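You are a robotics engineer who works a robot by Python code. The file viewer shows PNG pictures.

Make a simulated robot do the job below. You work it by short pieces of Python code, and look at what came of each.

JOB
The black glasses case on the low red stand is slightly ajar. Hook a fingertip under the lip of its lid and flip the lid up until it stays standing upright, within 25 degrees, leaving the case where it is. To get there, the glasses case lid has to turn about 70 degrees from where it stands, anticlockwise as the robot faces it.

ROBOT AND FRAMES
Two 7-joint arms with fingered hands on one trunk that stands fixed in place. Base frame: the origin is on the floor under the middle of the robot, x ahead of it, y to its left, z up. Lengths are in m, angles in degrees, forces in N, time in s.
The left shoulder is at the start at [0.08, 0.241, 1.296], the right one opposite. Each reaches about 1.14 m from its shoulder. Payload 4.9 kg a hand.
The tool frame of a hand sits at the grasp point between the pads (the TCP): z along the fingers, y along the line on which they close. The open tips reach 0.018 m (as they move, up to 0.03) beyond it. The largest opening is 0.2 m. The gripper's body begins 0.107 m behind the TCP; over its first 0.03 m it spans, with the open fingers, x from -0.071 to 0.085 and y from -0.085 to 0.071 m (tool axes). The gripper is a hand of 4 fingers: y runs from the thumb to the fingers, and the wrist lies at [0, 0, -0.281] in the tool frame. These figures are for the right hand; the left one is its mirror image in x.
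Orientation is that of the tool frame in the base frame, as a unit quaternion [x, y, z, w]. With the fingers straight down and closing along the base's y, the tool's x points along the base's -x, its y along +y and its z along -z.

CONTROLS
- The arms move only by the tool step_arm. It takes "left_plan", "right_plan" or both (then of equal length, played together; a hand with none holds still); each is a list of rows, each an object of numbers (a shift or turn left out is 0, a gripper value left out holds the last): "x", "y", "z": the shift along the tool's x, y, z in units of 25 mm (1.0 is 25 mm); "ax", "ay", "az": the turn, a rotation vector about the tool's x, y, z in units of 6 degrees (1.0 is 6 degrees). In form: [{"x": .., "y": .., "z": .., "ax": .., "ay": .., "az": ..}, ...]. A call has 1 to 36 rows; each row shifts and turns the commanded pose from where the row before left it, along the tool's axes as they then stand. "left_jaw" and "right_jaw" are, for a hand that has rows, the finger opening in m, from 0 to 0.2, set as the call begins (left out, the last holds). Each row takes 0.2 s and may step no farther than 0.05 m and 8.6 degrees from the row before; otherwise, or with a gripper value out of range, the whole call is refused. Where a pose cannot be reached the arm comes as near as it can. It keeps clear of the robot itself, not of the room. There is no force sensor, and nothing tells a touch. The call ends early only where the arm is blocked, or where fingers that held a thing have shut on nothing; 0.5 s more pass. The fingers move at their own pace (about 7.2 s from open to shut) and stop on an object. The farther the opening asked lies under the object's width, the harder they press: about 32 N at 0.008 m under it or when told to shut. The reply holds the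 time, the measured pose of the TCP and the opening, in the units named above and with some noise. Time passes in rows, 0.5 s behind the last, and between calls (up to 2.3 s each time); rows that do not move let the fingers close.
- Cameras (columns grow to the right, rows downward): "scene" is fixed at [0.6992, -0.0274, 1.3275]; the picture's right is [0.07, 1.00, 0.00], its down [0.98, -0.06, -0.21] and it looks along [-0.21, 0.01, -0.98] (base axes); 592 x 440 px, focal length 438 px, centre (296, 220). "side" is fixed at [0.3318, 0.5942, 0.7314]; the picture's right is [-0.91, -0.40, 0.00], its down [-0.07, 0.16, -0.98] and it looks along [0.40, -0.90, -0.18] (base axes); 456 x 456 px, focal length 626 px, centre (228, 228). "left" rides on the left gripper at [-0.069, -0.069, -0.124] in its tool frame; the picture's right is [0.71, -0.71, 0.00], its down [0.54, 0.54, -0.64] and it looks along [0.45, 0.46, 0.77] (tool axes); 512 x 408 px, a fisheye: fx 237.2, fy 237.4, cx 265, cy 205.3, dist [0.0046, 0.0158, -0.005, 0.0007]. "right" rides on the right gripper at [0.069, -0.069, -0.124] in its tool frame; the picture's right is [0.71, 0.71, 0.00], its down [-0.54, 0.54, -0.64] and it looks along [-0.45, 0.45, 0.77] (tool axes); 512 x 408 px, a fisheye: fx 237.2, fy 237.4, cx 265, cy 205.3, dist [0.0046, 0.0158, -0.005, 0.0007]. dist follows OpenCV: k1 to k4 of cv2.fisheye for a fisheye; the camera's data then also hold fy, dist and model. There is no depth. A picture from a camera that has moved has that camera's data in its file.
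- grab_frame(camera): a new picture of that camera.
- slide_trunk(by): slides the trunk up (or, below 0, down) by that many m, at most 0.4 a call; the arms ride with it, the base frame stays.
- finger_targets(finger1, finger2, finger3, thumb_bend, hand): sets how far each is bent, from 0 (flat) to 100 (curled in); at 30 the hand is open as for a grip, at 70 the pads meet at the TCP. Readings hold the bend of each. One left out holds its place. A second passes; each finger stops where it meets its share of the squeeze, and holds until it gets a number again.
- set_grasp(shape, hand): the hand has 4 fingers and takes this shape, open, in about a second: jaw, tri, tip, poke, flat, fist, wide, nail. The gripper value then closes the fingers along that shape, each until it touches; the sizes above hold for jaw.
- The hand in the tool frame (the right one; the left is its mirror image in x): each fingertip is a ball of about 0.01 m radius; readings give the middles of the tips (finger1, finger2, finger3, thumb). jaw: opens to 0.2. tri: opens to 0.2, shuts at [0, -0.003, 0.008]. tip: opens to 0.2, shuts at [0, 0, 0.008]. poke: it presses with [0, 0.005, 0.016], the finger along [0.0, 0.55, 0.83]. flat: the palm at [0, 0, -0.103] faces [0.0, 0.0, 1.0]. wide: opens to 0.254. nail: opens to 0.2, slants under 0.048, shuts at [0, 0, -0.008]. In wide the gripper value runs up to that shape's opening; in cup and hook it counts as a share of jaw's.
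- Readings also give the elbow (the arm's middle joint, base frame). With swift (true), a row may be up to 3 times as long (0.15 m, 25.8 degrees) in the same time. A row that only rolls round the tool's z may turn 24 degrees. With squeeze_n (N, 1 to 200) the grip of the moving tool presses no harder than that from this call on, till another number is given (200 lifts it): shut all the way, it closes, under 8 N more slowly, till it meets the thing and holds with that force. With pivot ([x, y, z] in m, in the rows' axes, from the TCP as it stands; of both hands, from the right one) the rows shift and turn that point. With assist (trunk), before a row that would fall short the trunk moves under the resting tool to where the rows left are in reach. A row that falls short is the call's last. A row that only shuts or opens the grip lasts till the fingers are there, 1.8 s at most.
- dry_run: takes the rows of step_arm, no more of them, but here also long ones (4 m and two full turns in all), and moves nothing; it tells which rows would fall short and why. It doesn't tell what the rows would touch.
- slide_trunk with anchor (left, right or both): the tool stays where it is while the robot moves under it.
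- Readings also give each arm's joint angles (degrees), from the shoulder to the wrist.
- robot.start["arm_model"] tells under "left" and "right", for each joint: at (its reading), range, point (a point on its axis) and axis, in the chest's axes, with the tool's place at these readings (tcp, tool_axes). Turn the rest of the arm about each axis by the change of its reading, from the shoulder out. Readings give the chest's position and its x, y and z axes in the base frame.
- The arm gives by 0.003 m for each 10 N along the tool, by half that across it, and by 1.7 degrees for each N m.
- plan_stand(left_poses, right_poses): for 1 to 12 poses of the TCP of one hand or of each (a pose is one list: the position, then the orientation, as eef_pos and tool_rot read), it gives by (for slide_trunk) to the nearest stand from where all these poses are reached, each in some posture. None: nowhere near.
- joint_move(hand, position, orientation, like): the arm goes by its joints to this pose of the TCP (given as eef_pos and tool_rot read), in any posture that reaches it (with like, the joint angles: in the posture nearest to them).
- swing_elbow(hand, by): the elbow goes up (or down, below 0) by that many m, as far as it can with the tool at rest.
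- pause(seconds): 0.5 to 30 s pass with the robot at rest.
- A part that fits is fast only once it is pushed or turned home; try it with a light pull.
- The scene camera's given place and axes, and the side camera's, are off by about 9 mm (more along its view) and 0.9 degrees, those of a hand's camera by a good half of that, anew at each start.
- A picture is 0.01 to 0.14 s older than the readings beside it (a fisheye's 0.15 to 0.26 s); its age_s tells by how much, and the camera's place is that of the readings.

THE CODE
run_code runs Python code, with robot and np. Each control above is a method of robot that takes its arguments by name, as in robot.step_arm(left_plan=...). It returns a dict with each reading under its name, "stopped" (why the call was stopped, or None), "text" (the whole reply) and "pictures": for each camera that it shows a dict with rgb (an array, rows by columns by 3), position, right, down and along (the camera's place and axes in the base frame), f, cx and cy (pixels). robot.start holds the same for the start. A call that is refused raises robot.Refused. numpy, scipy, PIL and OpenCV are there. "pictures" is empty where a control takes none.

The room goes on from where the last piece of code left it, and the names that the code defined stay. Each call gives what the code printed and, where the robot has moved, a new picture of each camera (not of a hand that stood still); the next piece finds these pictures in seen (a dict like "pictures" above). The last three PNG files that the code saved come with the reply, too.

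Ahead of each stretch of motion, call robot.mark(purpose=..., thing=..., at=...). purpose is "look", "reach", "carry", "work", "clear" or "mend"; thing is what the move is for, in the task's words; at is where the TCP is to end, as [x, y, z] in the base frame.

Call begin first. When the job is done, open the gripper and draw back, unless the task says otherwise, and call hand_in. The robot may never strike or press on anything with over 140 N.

Request:
begin()

```text
The code runs in /workdir/runs/start0.
clock: 0.0
left_eef_pos: [0.5539, 0.1948, 0.7118]
left_tool_rot: [0.0, 1.0, 0.0, 0.0]
left_opening: 0.1999
left_shape: jaw
left_bend: [30.0, 30.0, 30.0, 30.0]
left_fingertips: [[-0.1098, 0.0007, 0.0076], [-0.0002, 0.111, 0.0083], [0.1105, -0.0001, 0.0084], [0.0001, -0.11, 0.0086]]
left_joint angles: [-3.8, 5.3, -1.8, 110.0, 0.2, -115.2, 95.7]
left_elbow: [0.1621, 0.2338, 0.8545]
right_eef_pos: [0.5006, -0.3062, 0.6222]
right_tool_rot: [0.0, 1.0, -0.001, 0.0]
right_opening: 0.2001
right_shape: jaw
right_bend: [30.0, 30.0, 30.0, 30.0]
right_fingertips: [[0.1088, -0.0004, 0.0092], [-0.0002, 0.1083, 0.0081], [-0.1098, -0.0009, 0.0077], [0.0004, -0.1106, 0.0076]]
right_joint angles: [0.7, -3.7, 7.7, 107.4, 0.5, -103.6, -98.3]
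right_elbow: [0.0922, -0.2462, 0.8449]
trunk travel left (down, up): [-0.314, 0.526]
chest position: [0.0038, -0.0007, 1.2959]
chest axes: [[1.0, -0.0002, -0.0028], [0.0002, 1.0, 0.0003], [0.0028, -0.0003, 1.0]]
at 0 s; pictures: scene, right, left, side
```

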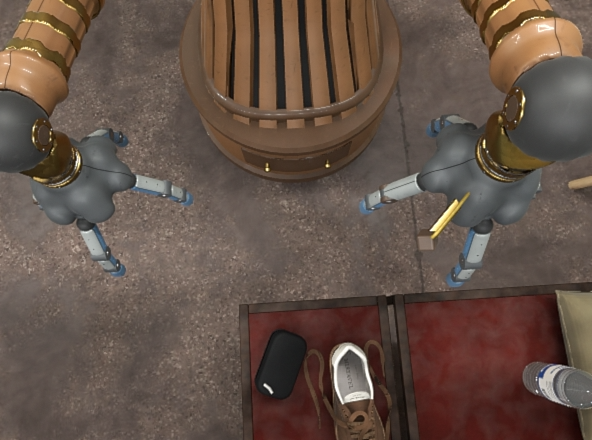

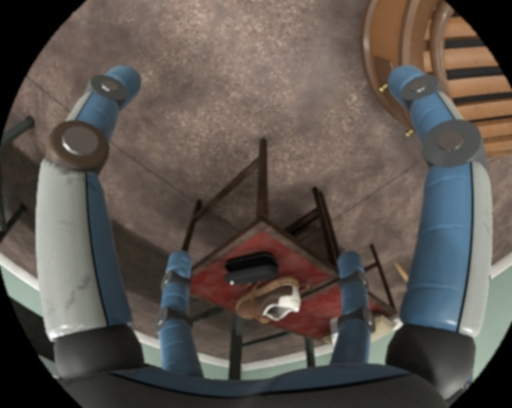

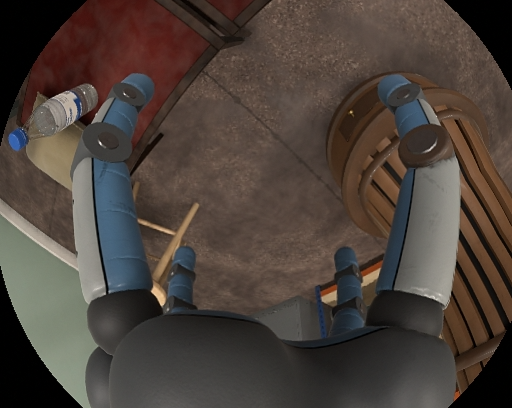

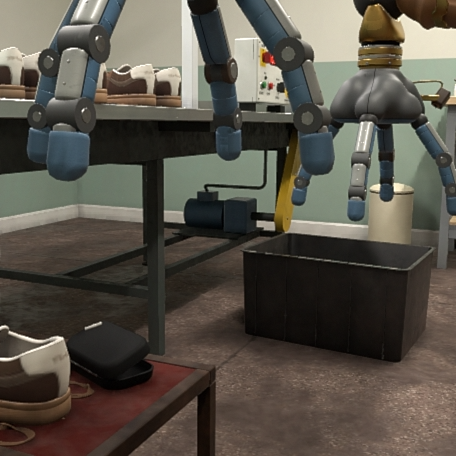

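```python
from PIL import Image
import cv2
P=robot.start['pictures']
for k,v in P.items():
    print(k,{a:b for a,b in v.items() if a!='rgb'})
print(robot.start.keys())
print(robot.start['arm_model'])
def crop(img,box,s,name):
    im=Image.fromarray(img).crop(box); im=im.resize((im.width*s,im.height*s),Image.BICUBIC); im.save(name)
def avg(cam,n=6):
    fr=[robot.grab_frame(camera=cam)['pictures'][cam] for i in range(n)]
    d=dict(fr[-1]); d['rgb']=np.mean([f['rgb'].astype(float) for f in fr],0)
    return d
def g(img,gm=0.55): return (255*(np.clip(img,0,255)/255.)**gm).astype(np.uint8)
A={c:avg(c) for c in ['scene','side','right']}
crop(g(A['scene']['rgb']),(230,300,350,420),8,'a.png')
crop(g(A['side']['rgb']),(50,300,180,410),8,'b.png')
crop(g(A['right']['rgb']),(200,220,320,330),8,'c.png')
```

```text
scene {'position': array([ 0.6992, -0.0274,  1.3275]), 'right': array([0.0653, 0.9979, 0.    ]), 'down': array([ 0.9759, -0.0639, -0.2086]), 'along': array([-0.2082,  0.0136, -0.978 ]), 'f': 437.9, 'cx': 296.0, 'cy': 220.0, 'age_s': 0.041}
right {'position': array([ 0.4311, -0.3763,  0.746 ]), 'right': array([-7.074e-01,  7.068e-01,  6.000e-04]), 'down': array([0.5419, 0.5418, 0.6424]), 'along': array([ 0.4537,  0.4548, -0.7664]), 'f': 237.2, 'cx': 265.0, 'cy': 205.3, 'fy': 237.4, 'dist': array([ 0.0046,  0.0158, -0.005 ,  0.0007]), 'model': 'fisheye', 'age_s': 0.222}
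left {'position': array([0.6224, 0.127 , 0.8359]), 'right': array([-7.075e-01, -7.067e-01, -7.000e-04]), 'down': array([-0.5411,  0.541 ,  0.6439]), 'along': array([-0.4547,  0.4559, -0.7651]), 'f': 237.2, 'cx': 265.0, 'cy': 205.3, 'fy': 237.4, 'dist': array([ 0.0046,  0.0158, -0.005 ,  0.0007]), 'model': 'fisheye', 'age_s': 0.213}
side {'position': array([0.3318, 0.5942, 0.7314]), 'right': array([-0.9145, -0.4047,  0.    ]), 'down': array([-0.0716,  0.1618, -0.9842]), 'along': array([ 0.3983, -0.9   , -0.1769]), 'f': 626.4, 'cx': 228.0, 'cy': 228.0, 'age_s': 0.027}
dict_keys(['stopped', 'text', 'clock', 'left_eef_pos', 'left_tool_rot', 'left_opening', 'left_shape', 'left_bend', 'left_fingertips', 'left_joint angles', 'left_elbow', 'right_eef_pos', 'right_tool_rot', 'right_opening', 'right_shape', 'right_bend', 'right_fingertips', 'right_joint angles', 'right_elbow', 'trunk travel left (down, up)', 'chest position', 'chest axes', 'pictures', 'arm_model'])
{'left': {'at': [-3.82, 5.33, -1.84, 110.05, 0.18, -115.24, 95.72], 'range': [[-107.0, 107.0], [-66.0, 124.0], [-147.0, 147.0], [2.0, 147.0], [-164.0, 164.0], [-115.0, 115.0], [-172.0, 172.0]], 'point': [[0.0761, 0.2413, 0.1106], [0.0764, 0.2413, 0.0003], [0.0892, 0.2404, -0.1333], [0.1601, 0.2343, -0.4409], [0.2965, 0.2208, -0.4213], [0.5485, 0.1955, -0.3003], [0.5489, 0.1955, -0.3703]], 'axis': [[-0.0028, 0.0003, 1.0], [-0.0667, -0.9978, 0.0001], [-0.0955, 0.0065, 0.9954], [-0.0985, -0.9951, -0.003], [-0.8978, 0.0901, -0.4311], [-0.0998, -0.995, -0.0002], [-0.0051, 0.0003, 1.0]], 'slides': [False, False, False, False, False, False, False], 'tcp': [0.5499, 0.1954, -0.581], 'tool_axes': [[-1.0, 0.0002, -0.0051], [0.0002, 1.0, -0.0003], [0.0051, -0.0003, -1.0]]}, 'right': {'at': [0.7, -3.7, 7.72, 107.42, 0.52, -103.64, -98.26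], 'range': [[-107.0, 107.0], [-66.0, 124.0], [-147.0, 147.0], [2.0, 147.0], [-164.0, 164.0], [-115.0, 115.0], [-172.0, 172.0]], 'point': [[0.0761, -0.2405, 0.1107], [0.0764, -0.2406, 0.0004], [0.0681, -0.2405, -0.1335], [0.0896, -0.2464, -0.4485], [0.2263, -0.2667, -0.4569], [0.4959, -0.3059, -0.3894], [0.4963, -0.306, -0.4594]], 'axis': [[0.0028, -0.0003, -1.0], [-0.0122, -0.9999, 0.0003], [-0.0618, 0.0005, -0.9981], [-0.1462, -0.9892, 0.0086], [0.9605, -0.1399, 0.2404], [-0.144, -0.9896, -0.0003], [0.0047, -0.0004, -1.0]], 'slides': [False, False, False, False, False, False, False], 'tcp': [0.4973, -0.306, -0.6701], 'tool_axes': [[-1.0, 0.0004, -0.0047], [0.0004, 1.0, -0.0004], [0.0047, -0.0004, -1.0]]}}
at 0 s; pictures: a.png, b.png, c.png
```

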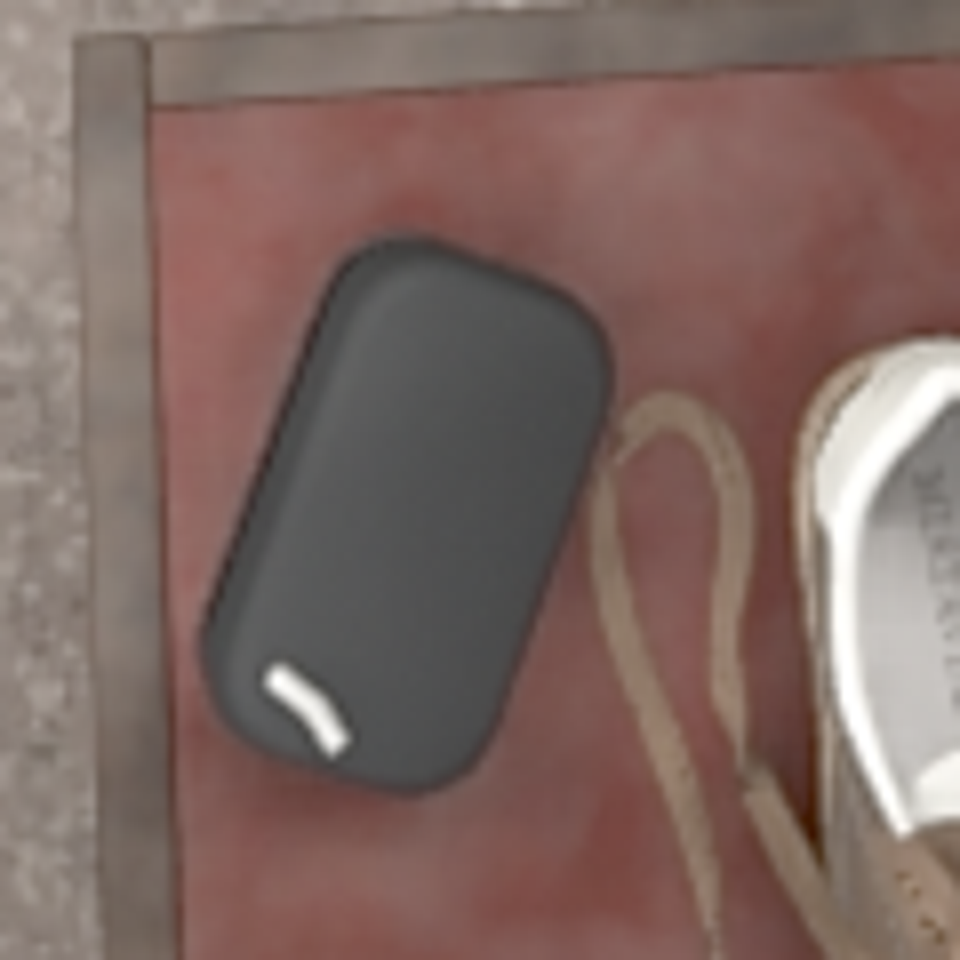

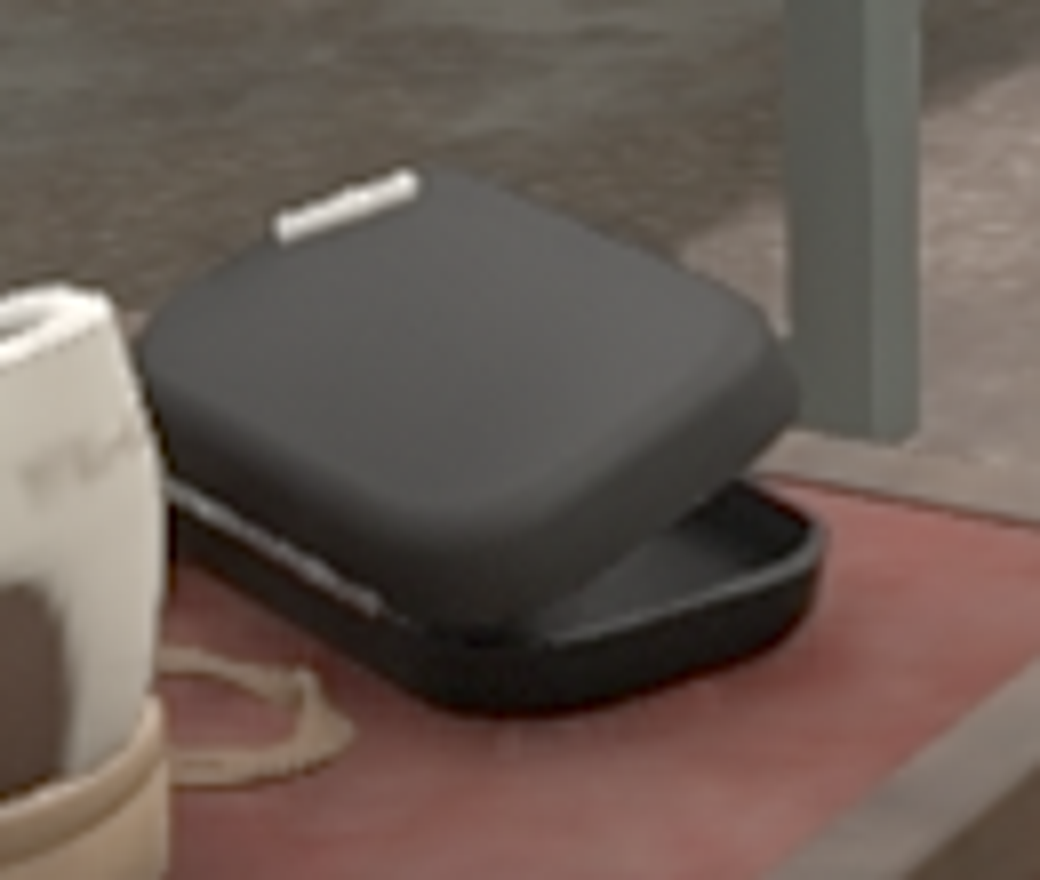

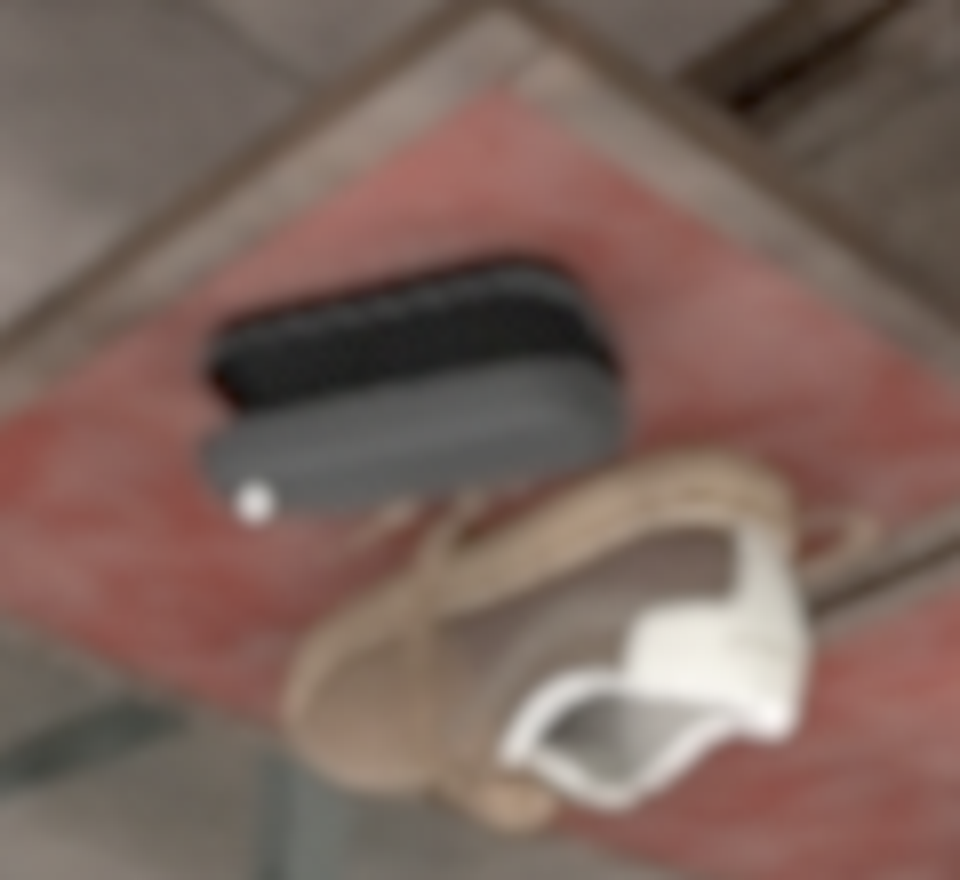

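```python
np.set_printoptions(precision=4,suppress=True)
from scipy.spatial.transform import Rotation as Rot
def ray(c,uv):
    u,v=uv
    if c.get('model')=='fisheye':
        K=np.array([[c['f'],0,c['cx']],[0,c['fy'],c['cy']],[0,0,1]])
        x,y=cv2.fisheye.undistortPoints(np.array([[[u,v]]],float),K,np.array(c['dist']))[0,0]
    else: x,y=(u-c['cx'])/c['f'],(v-c['cy'])/c['f']
    d=x*c['right']+y*c['down']+c['along']; return np.array(c['position']),d/np.linalg.norm(d)
def proj(c,p):
    p=np.atleast_2d(p)-c['position']; q=np.stack([p@c['right'],p@c['down'],p@c['along']],1)
    if c.get('model')=='fisheye':
        r=np.hypot(q[:,0],q[:,1]); th=np.arctan2(r,q[:,2]); k=c['dist']
        td=th*(1+k[0]*th**2+k[1]*th**4+k[2]*th**6+k[3]*th**8)
        return np.stack([c['cx']+c['f']*td*q[:,0]/r,c['cy']+c['fy']*td*q[:,1]/r],1)
    return np.stack([c['cx']+c['f']*q[:,0]/q[:,2],c['cy']+c['f']*q[:,1]/q[:,2]],1)
def tri(obs):
    M=np.zeros((3,3));b=np.zeros(3);rs=[ray(c,uv) for c,uv in obs]
    for o,d in rs: N=np.eye(3)-np.outer(d,d);M+=N;b+=N@o
    p=np.linalg.solve(M,b); return p,np.array([np.linalg.norm(np.cross(p-o,d)) for o,d in rs])
def onz(c,uv,z):
    o,d=ray(c,uv); return o+d*(z-o[2])/d[2]
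sa=lambda x,y:(A['scene'],(230+x/8-.5,300+y/8-.5))
sb=lambda x,y:(A['side'],(50+x/8-.5,300+y/8-.5))
sc=lambda x,y:(A['right'],(200+x/8-.5,220+y/8-.5))
print('logo a',tri([sa(272,675),sb(415,182)]))
print('logo b',tri([sa(340,750),sb(280,230)]))
print('logo mid',tri([sa(308,708),sb(348,205),sc(255,502)]))
print('red corner',tri([sa(152,108),(A['side'],(196,369)),sc(503,88)]))
print('outer corner',tri([sa(76,38),(A['side'],(215,366)),sc(497,5)]))
crop(g(A['side']['rgb']),(0,290,240,456),4,'b.png')
crop(g(A['scene']['rgb'],.8),(0,0,592,440),2,'a.png')
crop(g(A['right']['rgb'],.8),(0,0,512,408),2,'c.png')
```

```text
logo a (array([ 0.8274, -0.0965,  0.4489]), array([0.002, 0.002]))
logo b (array([ 0.8459, -0.0819,  0.4423]), array([0.0015, 0.0015]))
logo mid (array([ 0.8349, -0.0873,  0.4471]), array([0.0025, 0.0019, 0.0013]))
red corner (array([ 0.6936, -0.1233,  0.3938]), array([0.0034, 0.003 , 0.0016]))
outer corner (array([ 0.6745, -0.1437,  0.3926]), array([0.0026, 0.0031, 0.0011]))
at 0 s; pictures: b.png, a.png, c.png
```

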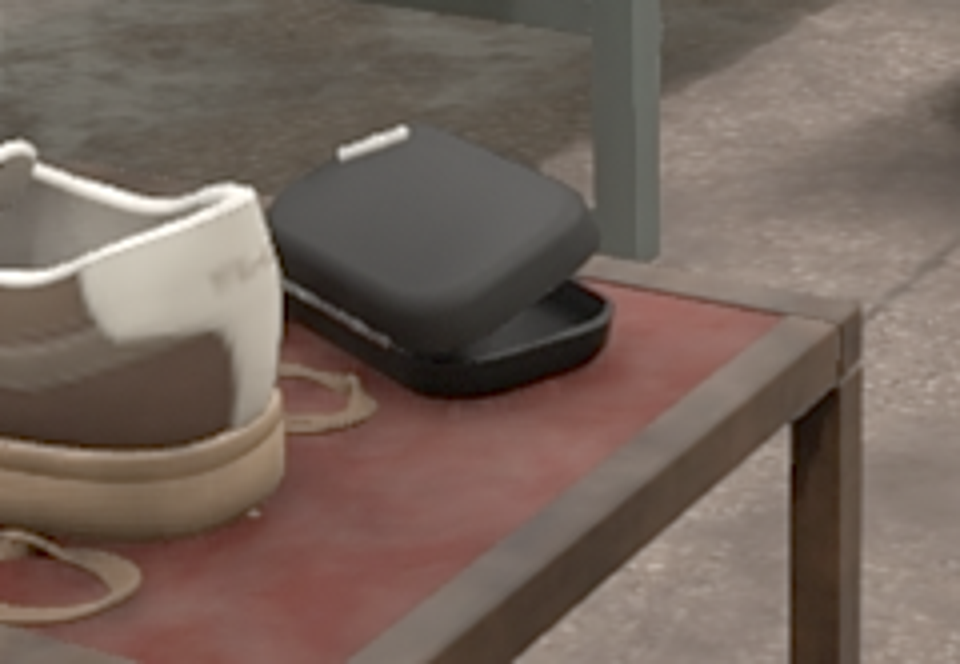

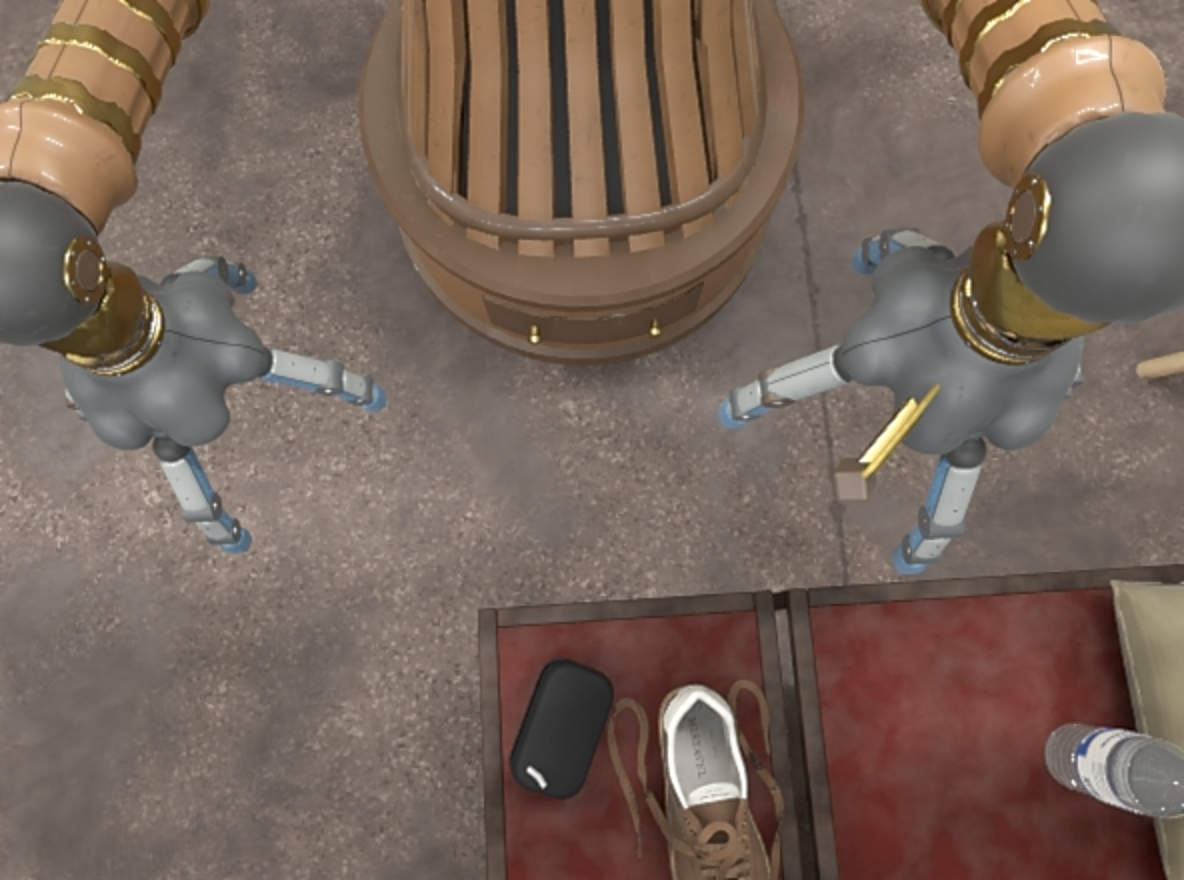

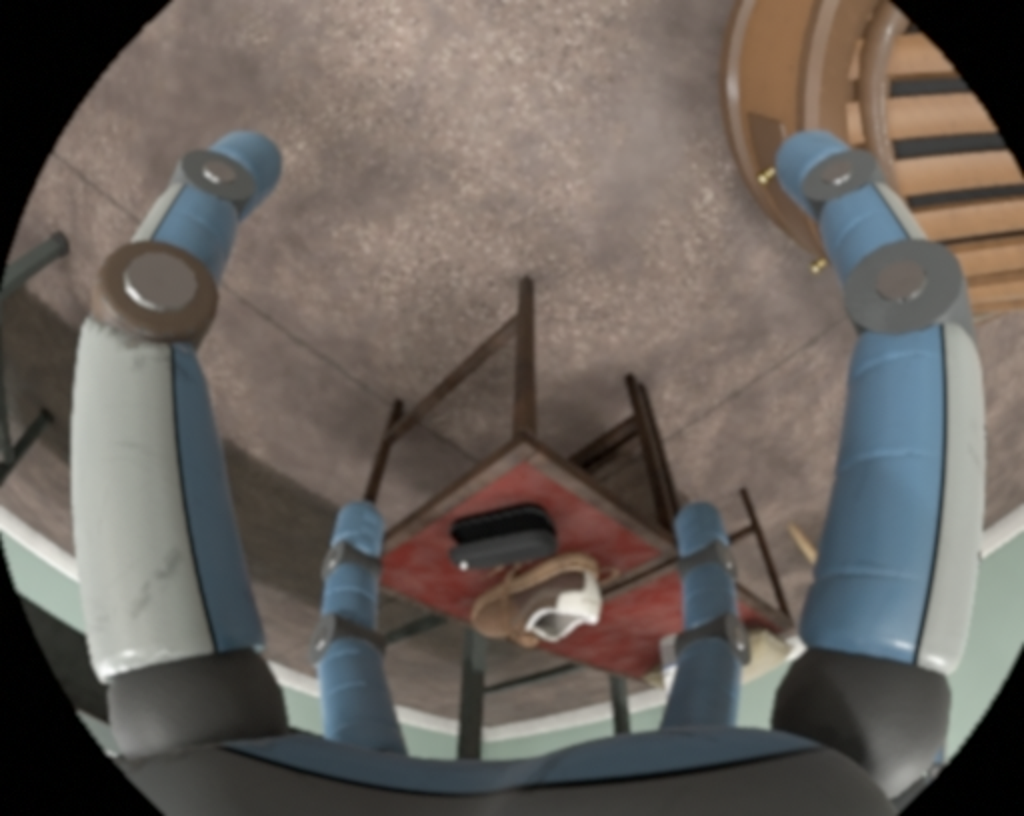

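```python
from PIL import ImageDraw
S=robot.start
def tips(r,h):
    return np.array(r[h+'_eef_pos'])+Rot.from_quat(r[h+'_tool_rot']).apply(np.array(r[h+'_fingertips']))
T=np.vstack([tips(S,'left'),tips(S,'right')])
print(T)
def tiles(c,pts,name,half=20,s=8,rad=0.01):
    uv=proj(c,pts); n=len(pts); W=2*half*s
    out=Image.new('RGB',(W*4,W*((n+3)//4)))
    for i,(u,v) in enumerate(uv):
        x0,y0=int(round(u))-half,int(round(v))-half
        im=Image.fromarray(g(c['rgb'],.7)).crop((x0,y0,x0+2*half,y0+2*half)).resize((W,W),Image.BICUBIC)
        d=ImageDraw.Draw(im); r=c['f']*rad/((pts[i]-c['position'])@c['along'])*s
        if c.get('model'): r=c['f']*rad/np.linalg.norm(pts[i]-c['position'])*s
        X,Y=(u-x0+.5)*s,(v-y0+.5)*s
        d.ellipse((X-r,Y-r,X+r,Y+r),outline='red'); d.text((3,3),f'{i} {u:.1f} {v:.1f}',fill='yellow')
        out.paste(im,((i%4)*W,(i//4)*W))
    out.save(name)
tiles(A['scene'],T,'a.png',16,10); tiles(A['side'],T,'b.png',32,5); tiles(A['right'],T[4:],'c.png',32,5)
```

```text
[[ 0.6637  0.1955  0.7042]
 [ 0.5541  0.3058  0.7035]
 [ 0.4434  0.1947  0.7034]
 [ 0.5538  0.0848  0.7032]
 [ 0.3918 -0.3066  0.613 ]
 [ 0.5008 -0.1979  0.6139]
 [ 0.6104 -0.3071  0.6145]
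 [ 0.5002 -0.4168  0.6148]]
at 0 s; pictures: a.png, b.png, c.png
```

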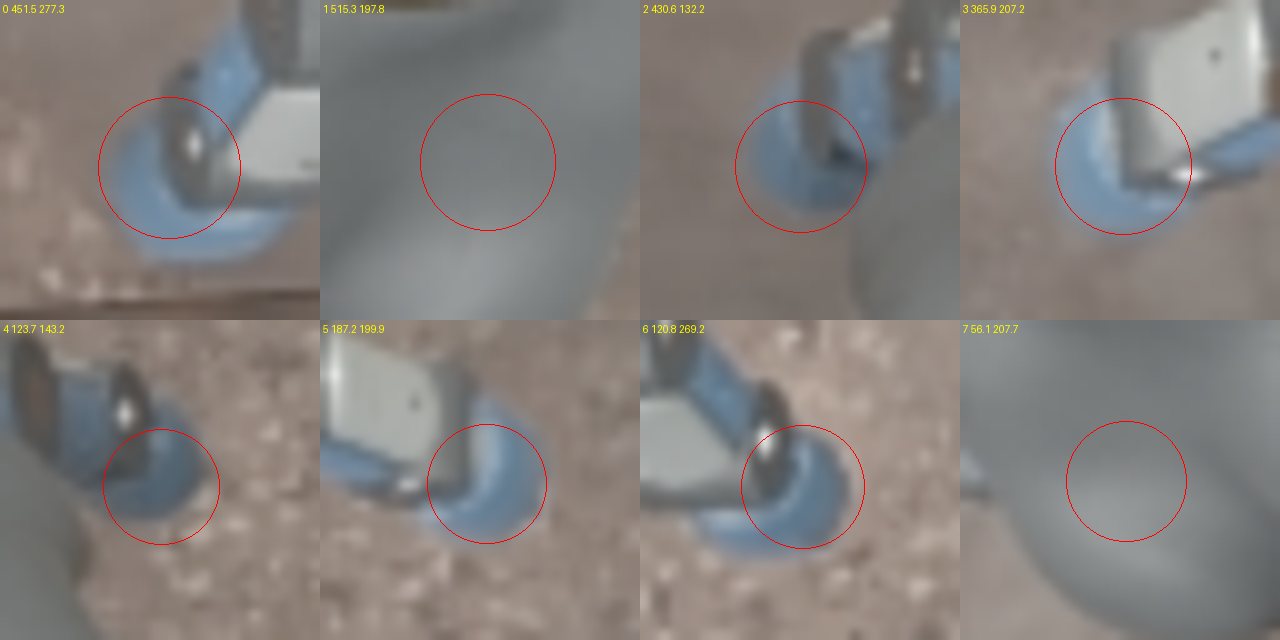

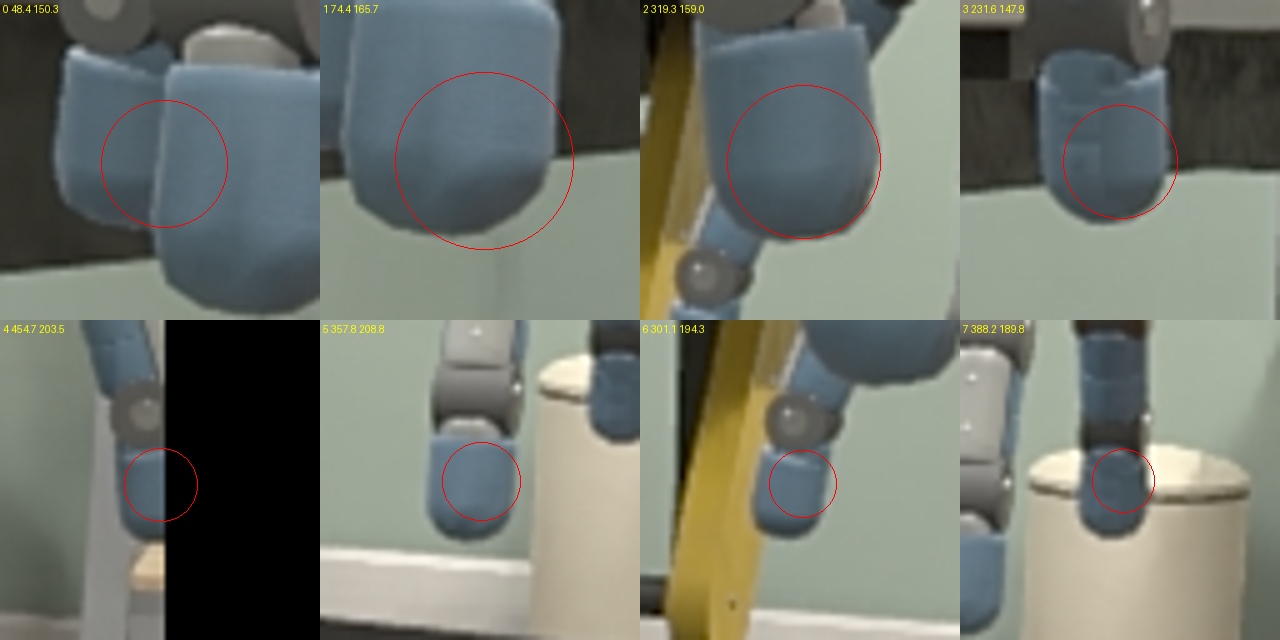

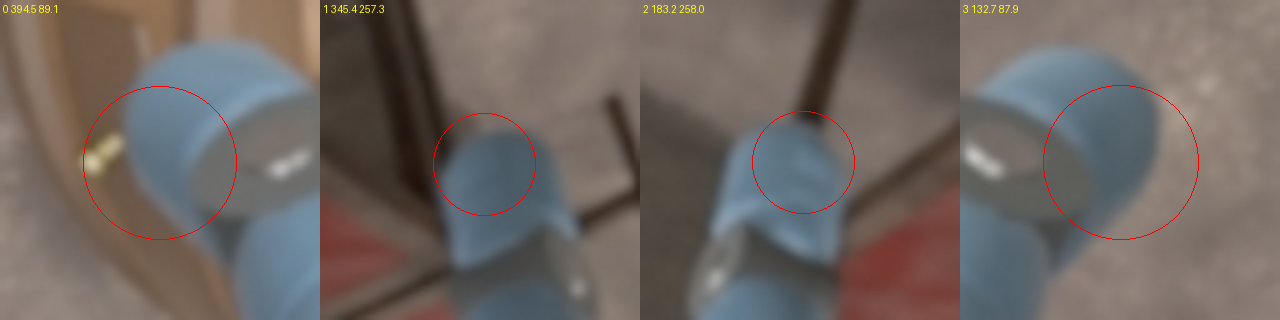

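```python
from scipy.optimize import least_squares
from scipy.spatial import ConvexHull
def adj(c,p):
    d=dict(c); R=Rot.from_rotvec(p[3:6]); d['position']=c['position']+p[:3]
    for k in ['right','down','along']: d[k]=R.apply(c[k])
    return d
uvS=proj(A['side'],T); uvC=proj(A['scene'],T)
oS={0:(-7.5,0),1:(-7,-3),2:(-1.7,.3),3:(-3.4,.7),5:(-2.2,3.8),6:(-2.6,4),7:(-2,4.8)}
oC={0:(1.3,.3),2:(1.2,-1.8),3:(0,-.5),4:(-1.7,-2.3),5:(-.5,-1),6:(-1.5,0)}
def rr(L,W,r,n=8):
    o=[]
    for sx,sy,a0 in [(1,1,0),(-1,1,90),(-1,-1,180),(1,-1,270)]:
        for a in np.radians(np.linspace(a0,a0+90,n)): o.append([sx*(L/2-r)+r*np.cos(a),sy*(W/2-r)+r*np.sin(a)])
    return np.array(o)
# case frame: u along length, v toward hinge
def case(q,ang=None):
    cx,cy,z0,yaw,L,W,r,hb,hl,th,f=q
    if ang is not None: th=ang
    ring=lambda i,z:np.c_[rr(L-2*i,W-2*i,max(r-i,.002)),np.full(32,z)]
    base=[ring(f*.6,0),ring(f*.18,f*.18),ring(0,f*.6),ring(0,hb)]
    lid=[ring(0,0),ring(0,hl-f),ring(f*.134,hl-f*.5),ring(f*.5,hl-f*.134),ring(f,hl)]
    Rl=Rot.from_rotvec([-th,0,0]); lid=[Rl.apply(x-[0,W/2,0])+[0,W/2,hb] for x in lid]
    Rw=Rot.from_rotvec([0,0,yaw]); w=lambda x:Rw.apply(x)+[cx,cy,z0]
    return [w(x) for x in base],[w(x) for x in lid],w
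def hd(uv,pts):
    h=ConvexHull(uv); return (np.array(pts)@h.equations[:,:2].T+h.equations[:,2]).max(1)
pa=[sa(*p)[1] for p in [(400,233),(350,255),(310,335),(255,480),(205,615),(200,670),(235,738),(320,778),(400,798),(465,780),(505,705),(560,560),(612,410),(608,335),(565,285),(480,253)]]
pbl=[sb(*p)[1] for p in [(440,167),(600,235),(740,297),(785,345),(802,400),(240,257),(170,305),(142,350)]]
pblr=[sb(*p)[1] for p in [(745,472),(650,538),(550,605)]]
pbb=[sb(*p)[1] for p in [(828,535),(815,610),(760,655),(650,692),(520,717),(440,705),(330,650),(200,570)]]
pbr=[sb(*p)[1] for p in [(790,500),(800,565),(700,608),(580,642)]]
pbh=[sb(*p)[1] for p in [(175,490),(375,605)]]
pcl=[sc(*p)[1] for p in [(200,455),(245,413),(400,382),(550,355),(625,410),(600,460),(450,492),(320,517)]]
pcb=[sc(*p)[1] for p in [(205,360),(230,320),(370,285),(510,255),(580,280),(615,345)]]
fe=[[sa(272,675),sb(415,182),None],[sa(340,750),sb(280,230),None],[sa(308,708),sb(348,205),sc(255,502)],[sa(152,108),(A['side'],(786/4-.5,290+316/4-.5)),sc(503,88)],[sa(76,38),(A['side'],(862/4-.5,290+303/4-.5)),sc(497,5)]]
def res(x):
    C=[adj(A['scene'],x[:6]),adj(A['side'],x[6:12]),adj(A['right'],x[12:18])]; q=x[18:]
    r=list(x[:18]/np.array([.005]*3+[.009]*3+[.005]*3+[.009]*3+[.003]*3+[.005]*3))
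    for i,o in oS.items(): r+=list((proj(C[1],T[i])[0]-uvS[i]-o)/1.2)
    for i,o in oC.items(): r+=list((proj(C[0],T[i])[0]-uvC[i]-o)/1.0)
    for j,f in enumerate(fe):
        ob=[(C[i],o[1]) for i,o in enumerate(f) if o]; p,_=tri(ob)
        for c,uv in ob: r+=list((proj(c,p)[0]-uv)/.7)
        if j==3: r.append((p[2]-q[2])/.001)
    b,l,w=case(q); B=np.vstack(b);Ld=np.vstack(l)
    r+=list(hd(proj(C[0],np.vstack([B,Ld])),pa)/.5)
    r+=list(hd(proj(C[1],Ld),pbl)/.7)+list(hd(proj(C[1],l[0]),pblr)/.7)+list(hd(proj(C[1],B),pbb)/.7)+list(hd(proj(C[1],b[-1]),pbr+pbh)/.7)
    r+=list(hd(proj(C[2],Ld),pcl)/.7)+list(hd(proj(C[2],B),pcb)/.7)
    return np.array(r)
x0=np.r_[np.zeros(18),.795,-.06,.393,-.4,.14,.08,.025,.018,.02,.35,.008]
sol=least_squares(res,x0,x_scale=.01); x=sol.x
print(sol.cost,x[:18].reshape(3,6),x[18:],np.degrees(x[[21,27]]))
print(np.sqrt(np.diag(np.linalg.inv(sol.jac.T@sol.jac)))[18:])
Q=x[18:]; CA={'scene':x[:6],'side':x[6:12],'right':x[12:18]}
def over(c,rings,box,s,name,gm=.55):
    im=Image.fromarray(g(c['rgb'],gm)).crop(box); im=im.resize((im.width*s,im.height*s),Image.BICUBIC); d=ImageDraw.Draw(im)
    for R_,col in rings:
        uv=(proj(c,R_)-box[:2]+.5)*s; d.line([tuple(p) for p in uv]+[tuple(uv[0])],fill=col)
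    im.save(name)
b,l,w=case(Q); rg=[(b[0],'cyan'),(b[-1],'lime'),(l[0],'yellow'),(l[-1],'magenta')]
over(adj(A['scene'],CA['scene']),rg,(230,300,350,420),8,'a.png');over(adj(A['side'],CA['side']),rg,(50,300,180,410),8,'b.png');over(adj(A['right'],CA['right']),rg,(200,220,320,330),8,'c.png')
```

```text
20.47488979607119 [[ 0.0009  0.0022 -0.0078 -0.0029  0.0024  0.0009]
 [ 0.0007 -0.0055 -0.005  -0.0105 -0.0018 -0.0022]
 [ 0.0003  0.0001  0.0027  0.0008 -0.0005 -0.0003]] [ 0.7903 -0.0654  0.4011 -0.4277  0.1248  0.0738  0.0226  0.0152  0.0191
  0.362   0.0127] [-24.5043  20.7414]
[0.0012 0.0012 0.0015 0.0085 0.001  0.0009 0.0014 0.0008 0.0012 0.0127
 0.0024]
at 0 s; pictures: a.png, b.png, c.png
```

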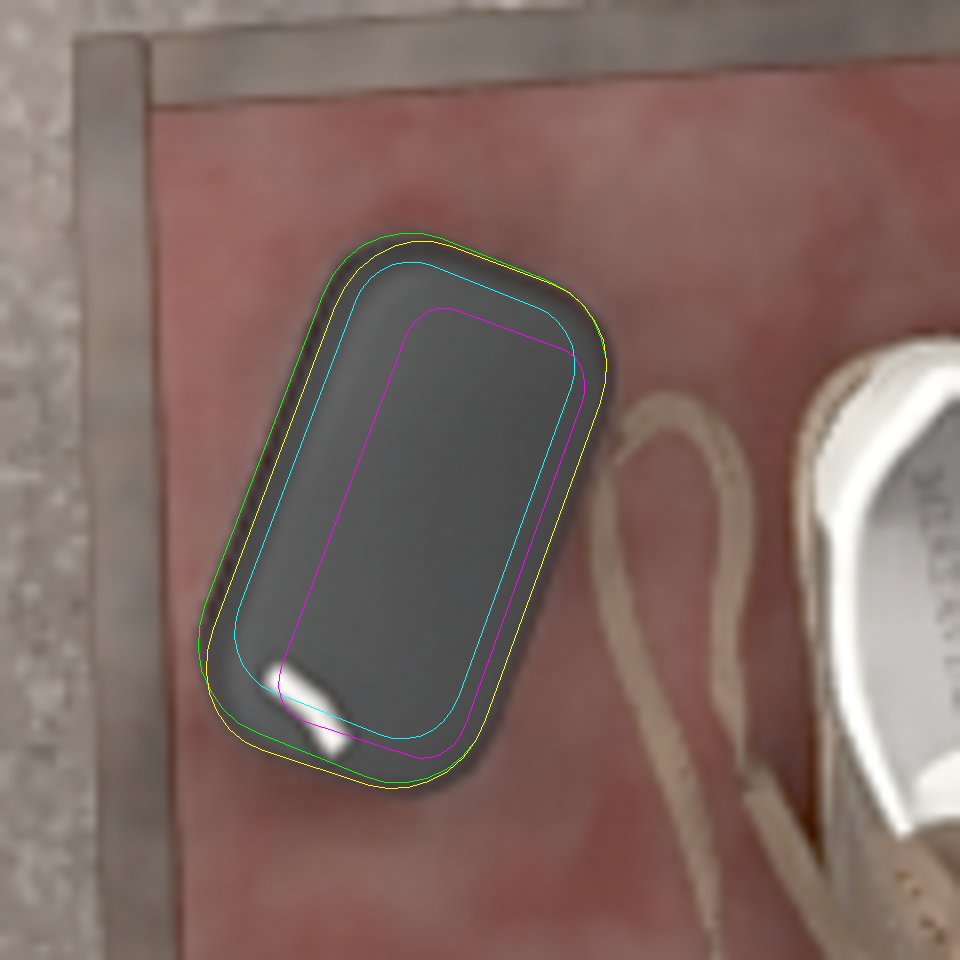

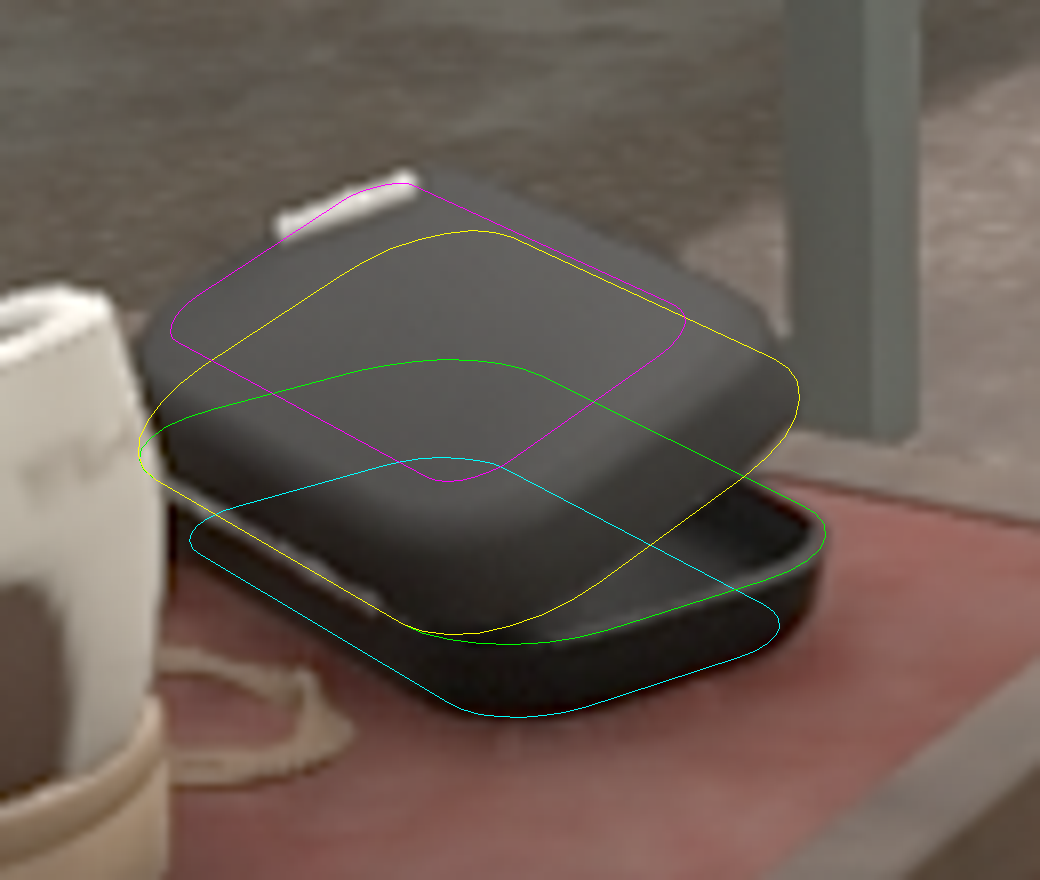

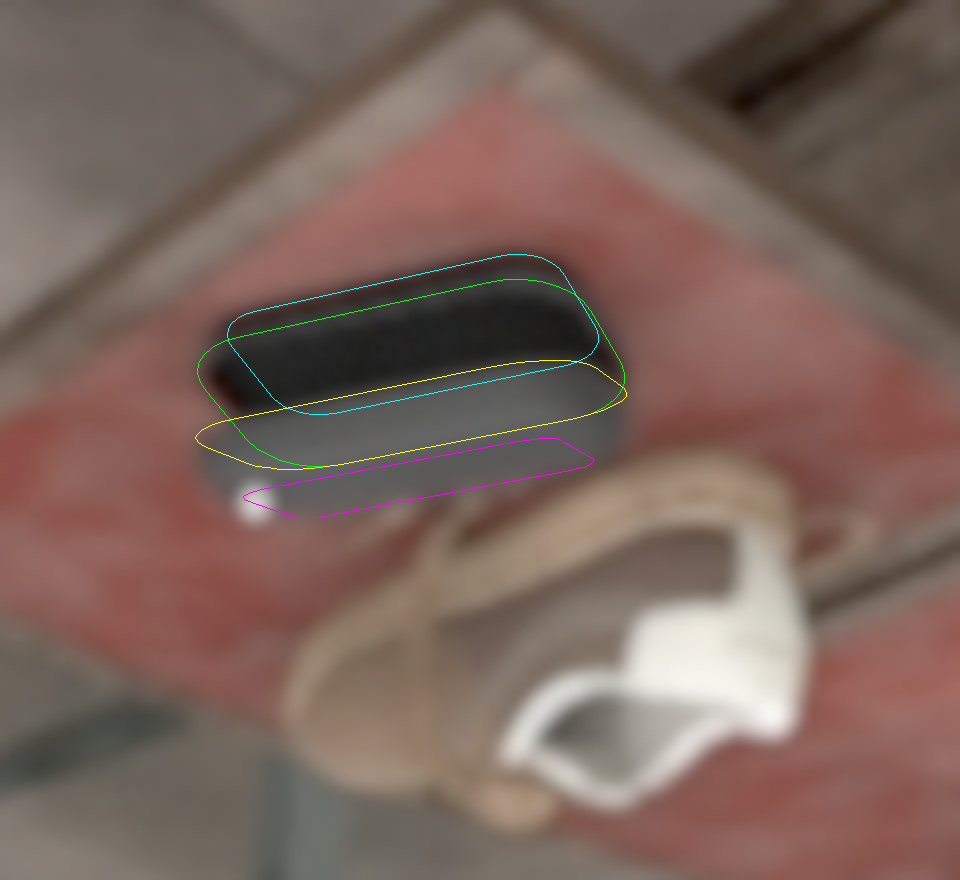

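```python
UP=np.array([0,0,1.])
def frame(Q):
    u=np.array([np.cos(Q[3]),np.sin(Q[3]),0]); v=np.cross(UP,u)
    H=np.array([Q[0],Q[1],Q[2]+Q[7]])+v*Q[5]/2
    return u,v,H
U,V,H=frame(Q); print(U,V,H)
def Rtool(p):
    p=np.radians(p); z=V*np.cos(p)-UP*np.sin(p); y=V*np.sin(p)+UP*np.cos(p)
    return Rot.from_matrix(np.c_[np.cross(y,z),y,z])
def ball(th,r,off,s=0):
    t=np.radians(th); return H+U*s+r*(-V*np.cos(t)+UP*np.sin(t))-off*(V*np.sin(t)+UP*np.cos(t))
TIP=np.array([0,0,.008])
def pose(bp,p):
    R=Rtool(p); return bp-R.apply(TIP),R
ps=[pose(ball(21,.068,.011)-V*.045+UP*.005,48),pose(ball(21,.068,.011),48),pose(ball(55,.068,.011),66),pose(ball(92,.068,.011),85)]
for p,R in ps: print(p,R.as_quat(),p-R.apply([0,0,.281]))
r=robot.plan_stand(right_poses=[list(p)+list(R.as_quat()) for p,R in ps]); print(r['text'])
cs,cd=adj(A['scene'],CA['scene']),adj(A['side'],CA['side'])
print('shoe heel top',tri([(cs,(347,344)),(cd,(60,337))]))
print('stand edge',[onz(cs,p,.401) for p in [(239,305),(243,438),(400,295),(560,284)]])
print('bottle',onz(cs,(535,376),.401))
```

```text
[ 0.9099 -0.4148  0.    ] [ 0.4148  0.9099 -0.    ] [ 0.8056 -0.0319  0.4163]
[ 0.7568 -0.139   0.4413] [0.1981 0.9123 0.3502 0.0761] [ 0.6788 -0.3101  0.6501]
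[ 0.7754 -0.0981  0.4363] [0.1981 0.9123 0.3502 0.0761] [ 0.6974 -0.2692  0.6451]
[ 0.7844 -0.0785  0.473 ] [0.2076 0.9559 0.2032 0.0441] [ 0.737  -0.1825  0.7297]
[ 0.8018 -0.0403  0.4926] [0.212  0.9763 0.0426 0.0093] [ 0.7916 -0.0626  0.7725]
by: -0.3
shoe heel top (array([0.7603, 0.0629, 0.4948]), array([0.0026, 0.0026]))
stand edge [array([ 0.6734, -0.144 ,  0.401 ]), array([ 0.927 , -0.1456,  0.401 ]), array([0.6745, 0.1892, 0.401 ]), array([0.6735, 0.5232, 0.401 ])]
bottle [0.85   0.4389 0.401 ]
at 0 s; pictures: scene, side
```

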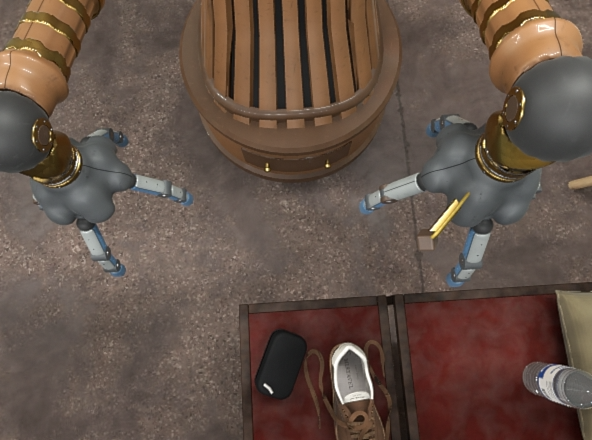

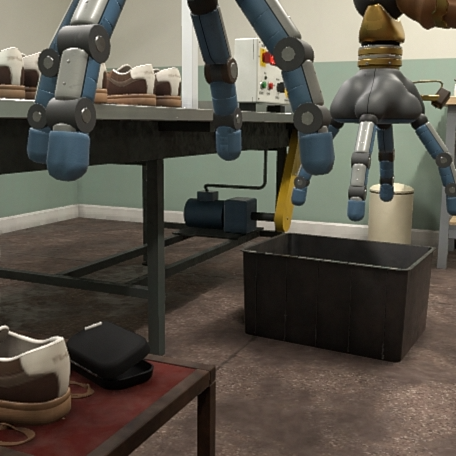

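```python
for p,R in ps: print(robot.plan_stand(right_poses=[list(p)+list(R.as_quat())])['text'])
for pp in [50,60,70,80]:
    p,R=pose(ball(92,.068,.011),pp); print(pp,robot.plan_stand(right_poses=[list(p)+list(R.as_quat())])['text'])
M=S['arm_model']['right']; CH=np.array(S['chest position']); CX=np.array(S['chest axes']).T
def fk(qd,dz):
    R=np.eye(3);t=np.zeros(3);pts=[]
    for i in range(7):
        a=np.array(M['axis'][i]);p=np.array(M['point'][i]); pts.append(R@p+t)
        Ri=Rot.from_rotvec(a/np.linalg.norm(a)*np.radians(qd[i]-M['at'][i])).as_matrix()
        t=t+R@(p-Ri@p);R=R@Ri
    return CH+[0,0,dz]+CX@(R@M['tcp']+t),Rot.from_matrix(CX@R@np.array(M['tool_axes']).T),CH+[0,0,dz]+np.array(pts)@CX.T
def ik(p,R,dz,q0):
    lo,hi=np.array(M['range']).T
    def f(q):
        a,b,_=fk(q,dz); return np.r_[(a-p)*1000,np.degrees((b*R.inv()).as_rotvec())*5,(q-q0)*.01]
    s=least_squares(f,q0,bounds=(lo,hi)); return s.x,np.abs(s.fun[:6]).max()
for dz in [-.1,-.15,-.2,-.3]:
    q=np.array(M['at'])
    for p,R in ps:
        q,e=ik(p,R,dz,q); print(dz,q.round(0),round(e,1),fk(q,dz)[2][3])
```

```text
by: -0.3
by: -0.3
by: -0.3
by: -0.3
50 by: -0.3
60 by: -0.3
70 by: -0.3
80 by: -0.3
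-0.1 [ -6.  25.  23.  51.  34. -70. -92.] 0.0 [ 0.3015 -0.2347  0.8053]
-0.1 [ -8.  28.  22.  44.  34. -65. -92.] 0.0 [ 0.3238 -0.2228  0.8192]
-0.1 [-13.  30.  16.  53.  15. -72. -70.] 0.0 [ 0.3343 -0.1925  0.8289]
-0.1 [-17.  44.   8.  34.  -1. -74. -54.] 0.0 [ 0.4073 -0.15    0.9021]
-0.15 [ -6.  22.  21.  62.  35. -76. -86.] 0.0 [ 0.2823 -0.233   0.745 ]
-0.15 [ -9.  24.  20.  57.  34. -72. -84.] 0.0 [ 0.3004 -0.2208  0.7551]
-0.15 [-13.  28.  14.  62.  15. -80. -66.] 0.0 [ 0.3244 -0.1947  0.772 ]
-0.15 [-17.  41.   6.  46.   0. -84. -53.] 0.0 [ 0.3914 -0.1529  0.8345]
-0.2 [ -7.  20.  19.  71.  35. -81. -80.] 0.0 [ 0.2732 -0.2325  0.6906]
-0.2 [ -9.  23.  18.  66.  34. -77. -78.] 0.0 [ 0.289  -0.2205  0.6989]
-0.2 [-13.  28.  12.  69.  16. -86. -64.] 0.0 [ 0.3223 -0.1958  0.7205]
-0.2 [-16.  40.   4.  55.   1. -92. -53.] 0.0 [ 0.3871 -0.1552  0.7797]
-0.3 [ -7.  21.  19.  84.  34. -92. -72.] 0.0 [ 0.2758 -0.2298  0.5919]
-0.3 [-10.  23.  18.  80.  33. -88. -70.] 0.0 [ 0.2883 -0.2178  0.5987]
-0.3 [-12.  30.  11.  80.  16. -98. -59.] 0.0 [ 0.3345 -0.1942  0.6289]
-0.3 [ -15.   41.    2.   66.    2. -104.  -51.] 0.0 [ 0.396  -0.156   0.6883]
at 0 s; pictures: scene, side
```

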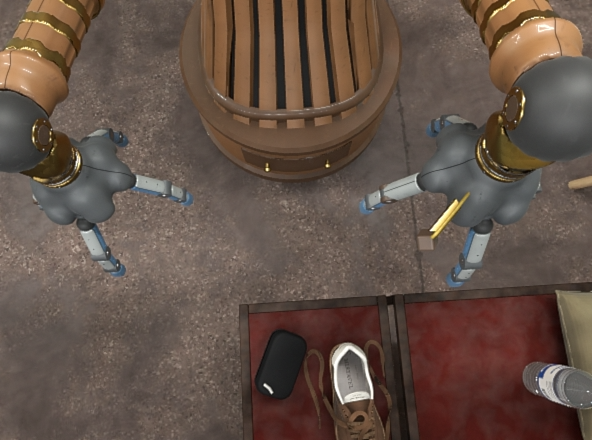

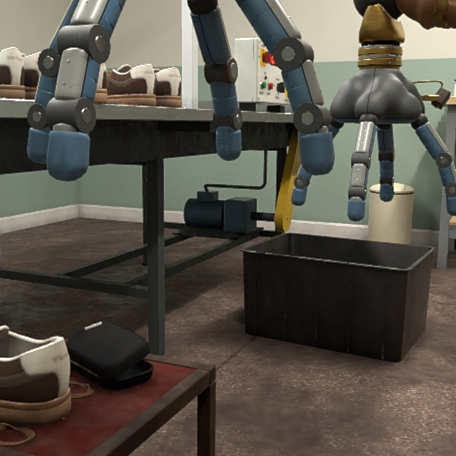

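```python
from scipy.spatial.transform import Slerp
def rows(p0,R0,path):
    out=[]
    for p,R in path:
        d=R0.inv().apply(p-p0)/.025; a=np.degrees((R0.inv()*R).as_rotvec())/6
        out.append(dict(zip(['x','y','z','ax','ay','az'],map(float,np.r_[d,a])))); p0,R0=p,R
    return out
def line(a,b,n,ease=True):
    sl=Slerp([0,1],Rot.concatenate([a[1],b[1]])); ts=np.linspace(0,1,n+1)[1:]
    if ease: ts=.35*ts+.65*(3*ts**2-2*ts**3)
    ts=np.clip(ts,0,1)
    return [(a[0]+(b[0]-a[0])*t,sl(t)) for t in ts]
def cur(r): return np.array(r['right_eef_pos']),Rot.from_quat(r['right_tool_rot'])
c0=cur(S)
r=robot.dry_run(right_plan=rows(*c0,line(c0,ps[0],12)+ps[1:])); print(r['text'])
sh=[(p+UP*.13,R) for p,R in ps]
r=robot.dry_run(right_plan=rows(*c0,line(c0,sh[0],12)+sh[1:])); print(r['text'])
```

```text
right hand would fall short: row 11, 12, 13, 14, 15 (row 11: the arm is stretched; short by 0.005 m and 1.0 degrees; the last pose is in reach with the trunk moved by -0.2 m; with assist the robot looks for a place from which the rows are in reach)
right fingertips at the last pose, as now bent (base frame): [[0.702, 0.006, 0.486], [0.847, 0.059, 0.496], [0.901, -0.085, 0.486], [0.756, -0.139, 0.476]]
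every row is in reach
right fingertips at the last pose, as now bent (base frame): [[0.702, 0.006, 0.616], [0.847, 0.059, 0.626], [0.901, -0.085, 0.616], [0.756, -0.139, 0.607]]
at 0 s; pictures: scene, side
```

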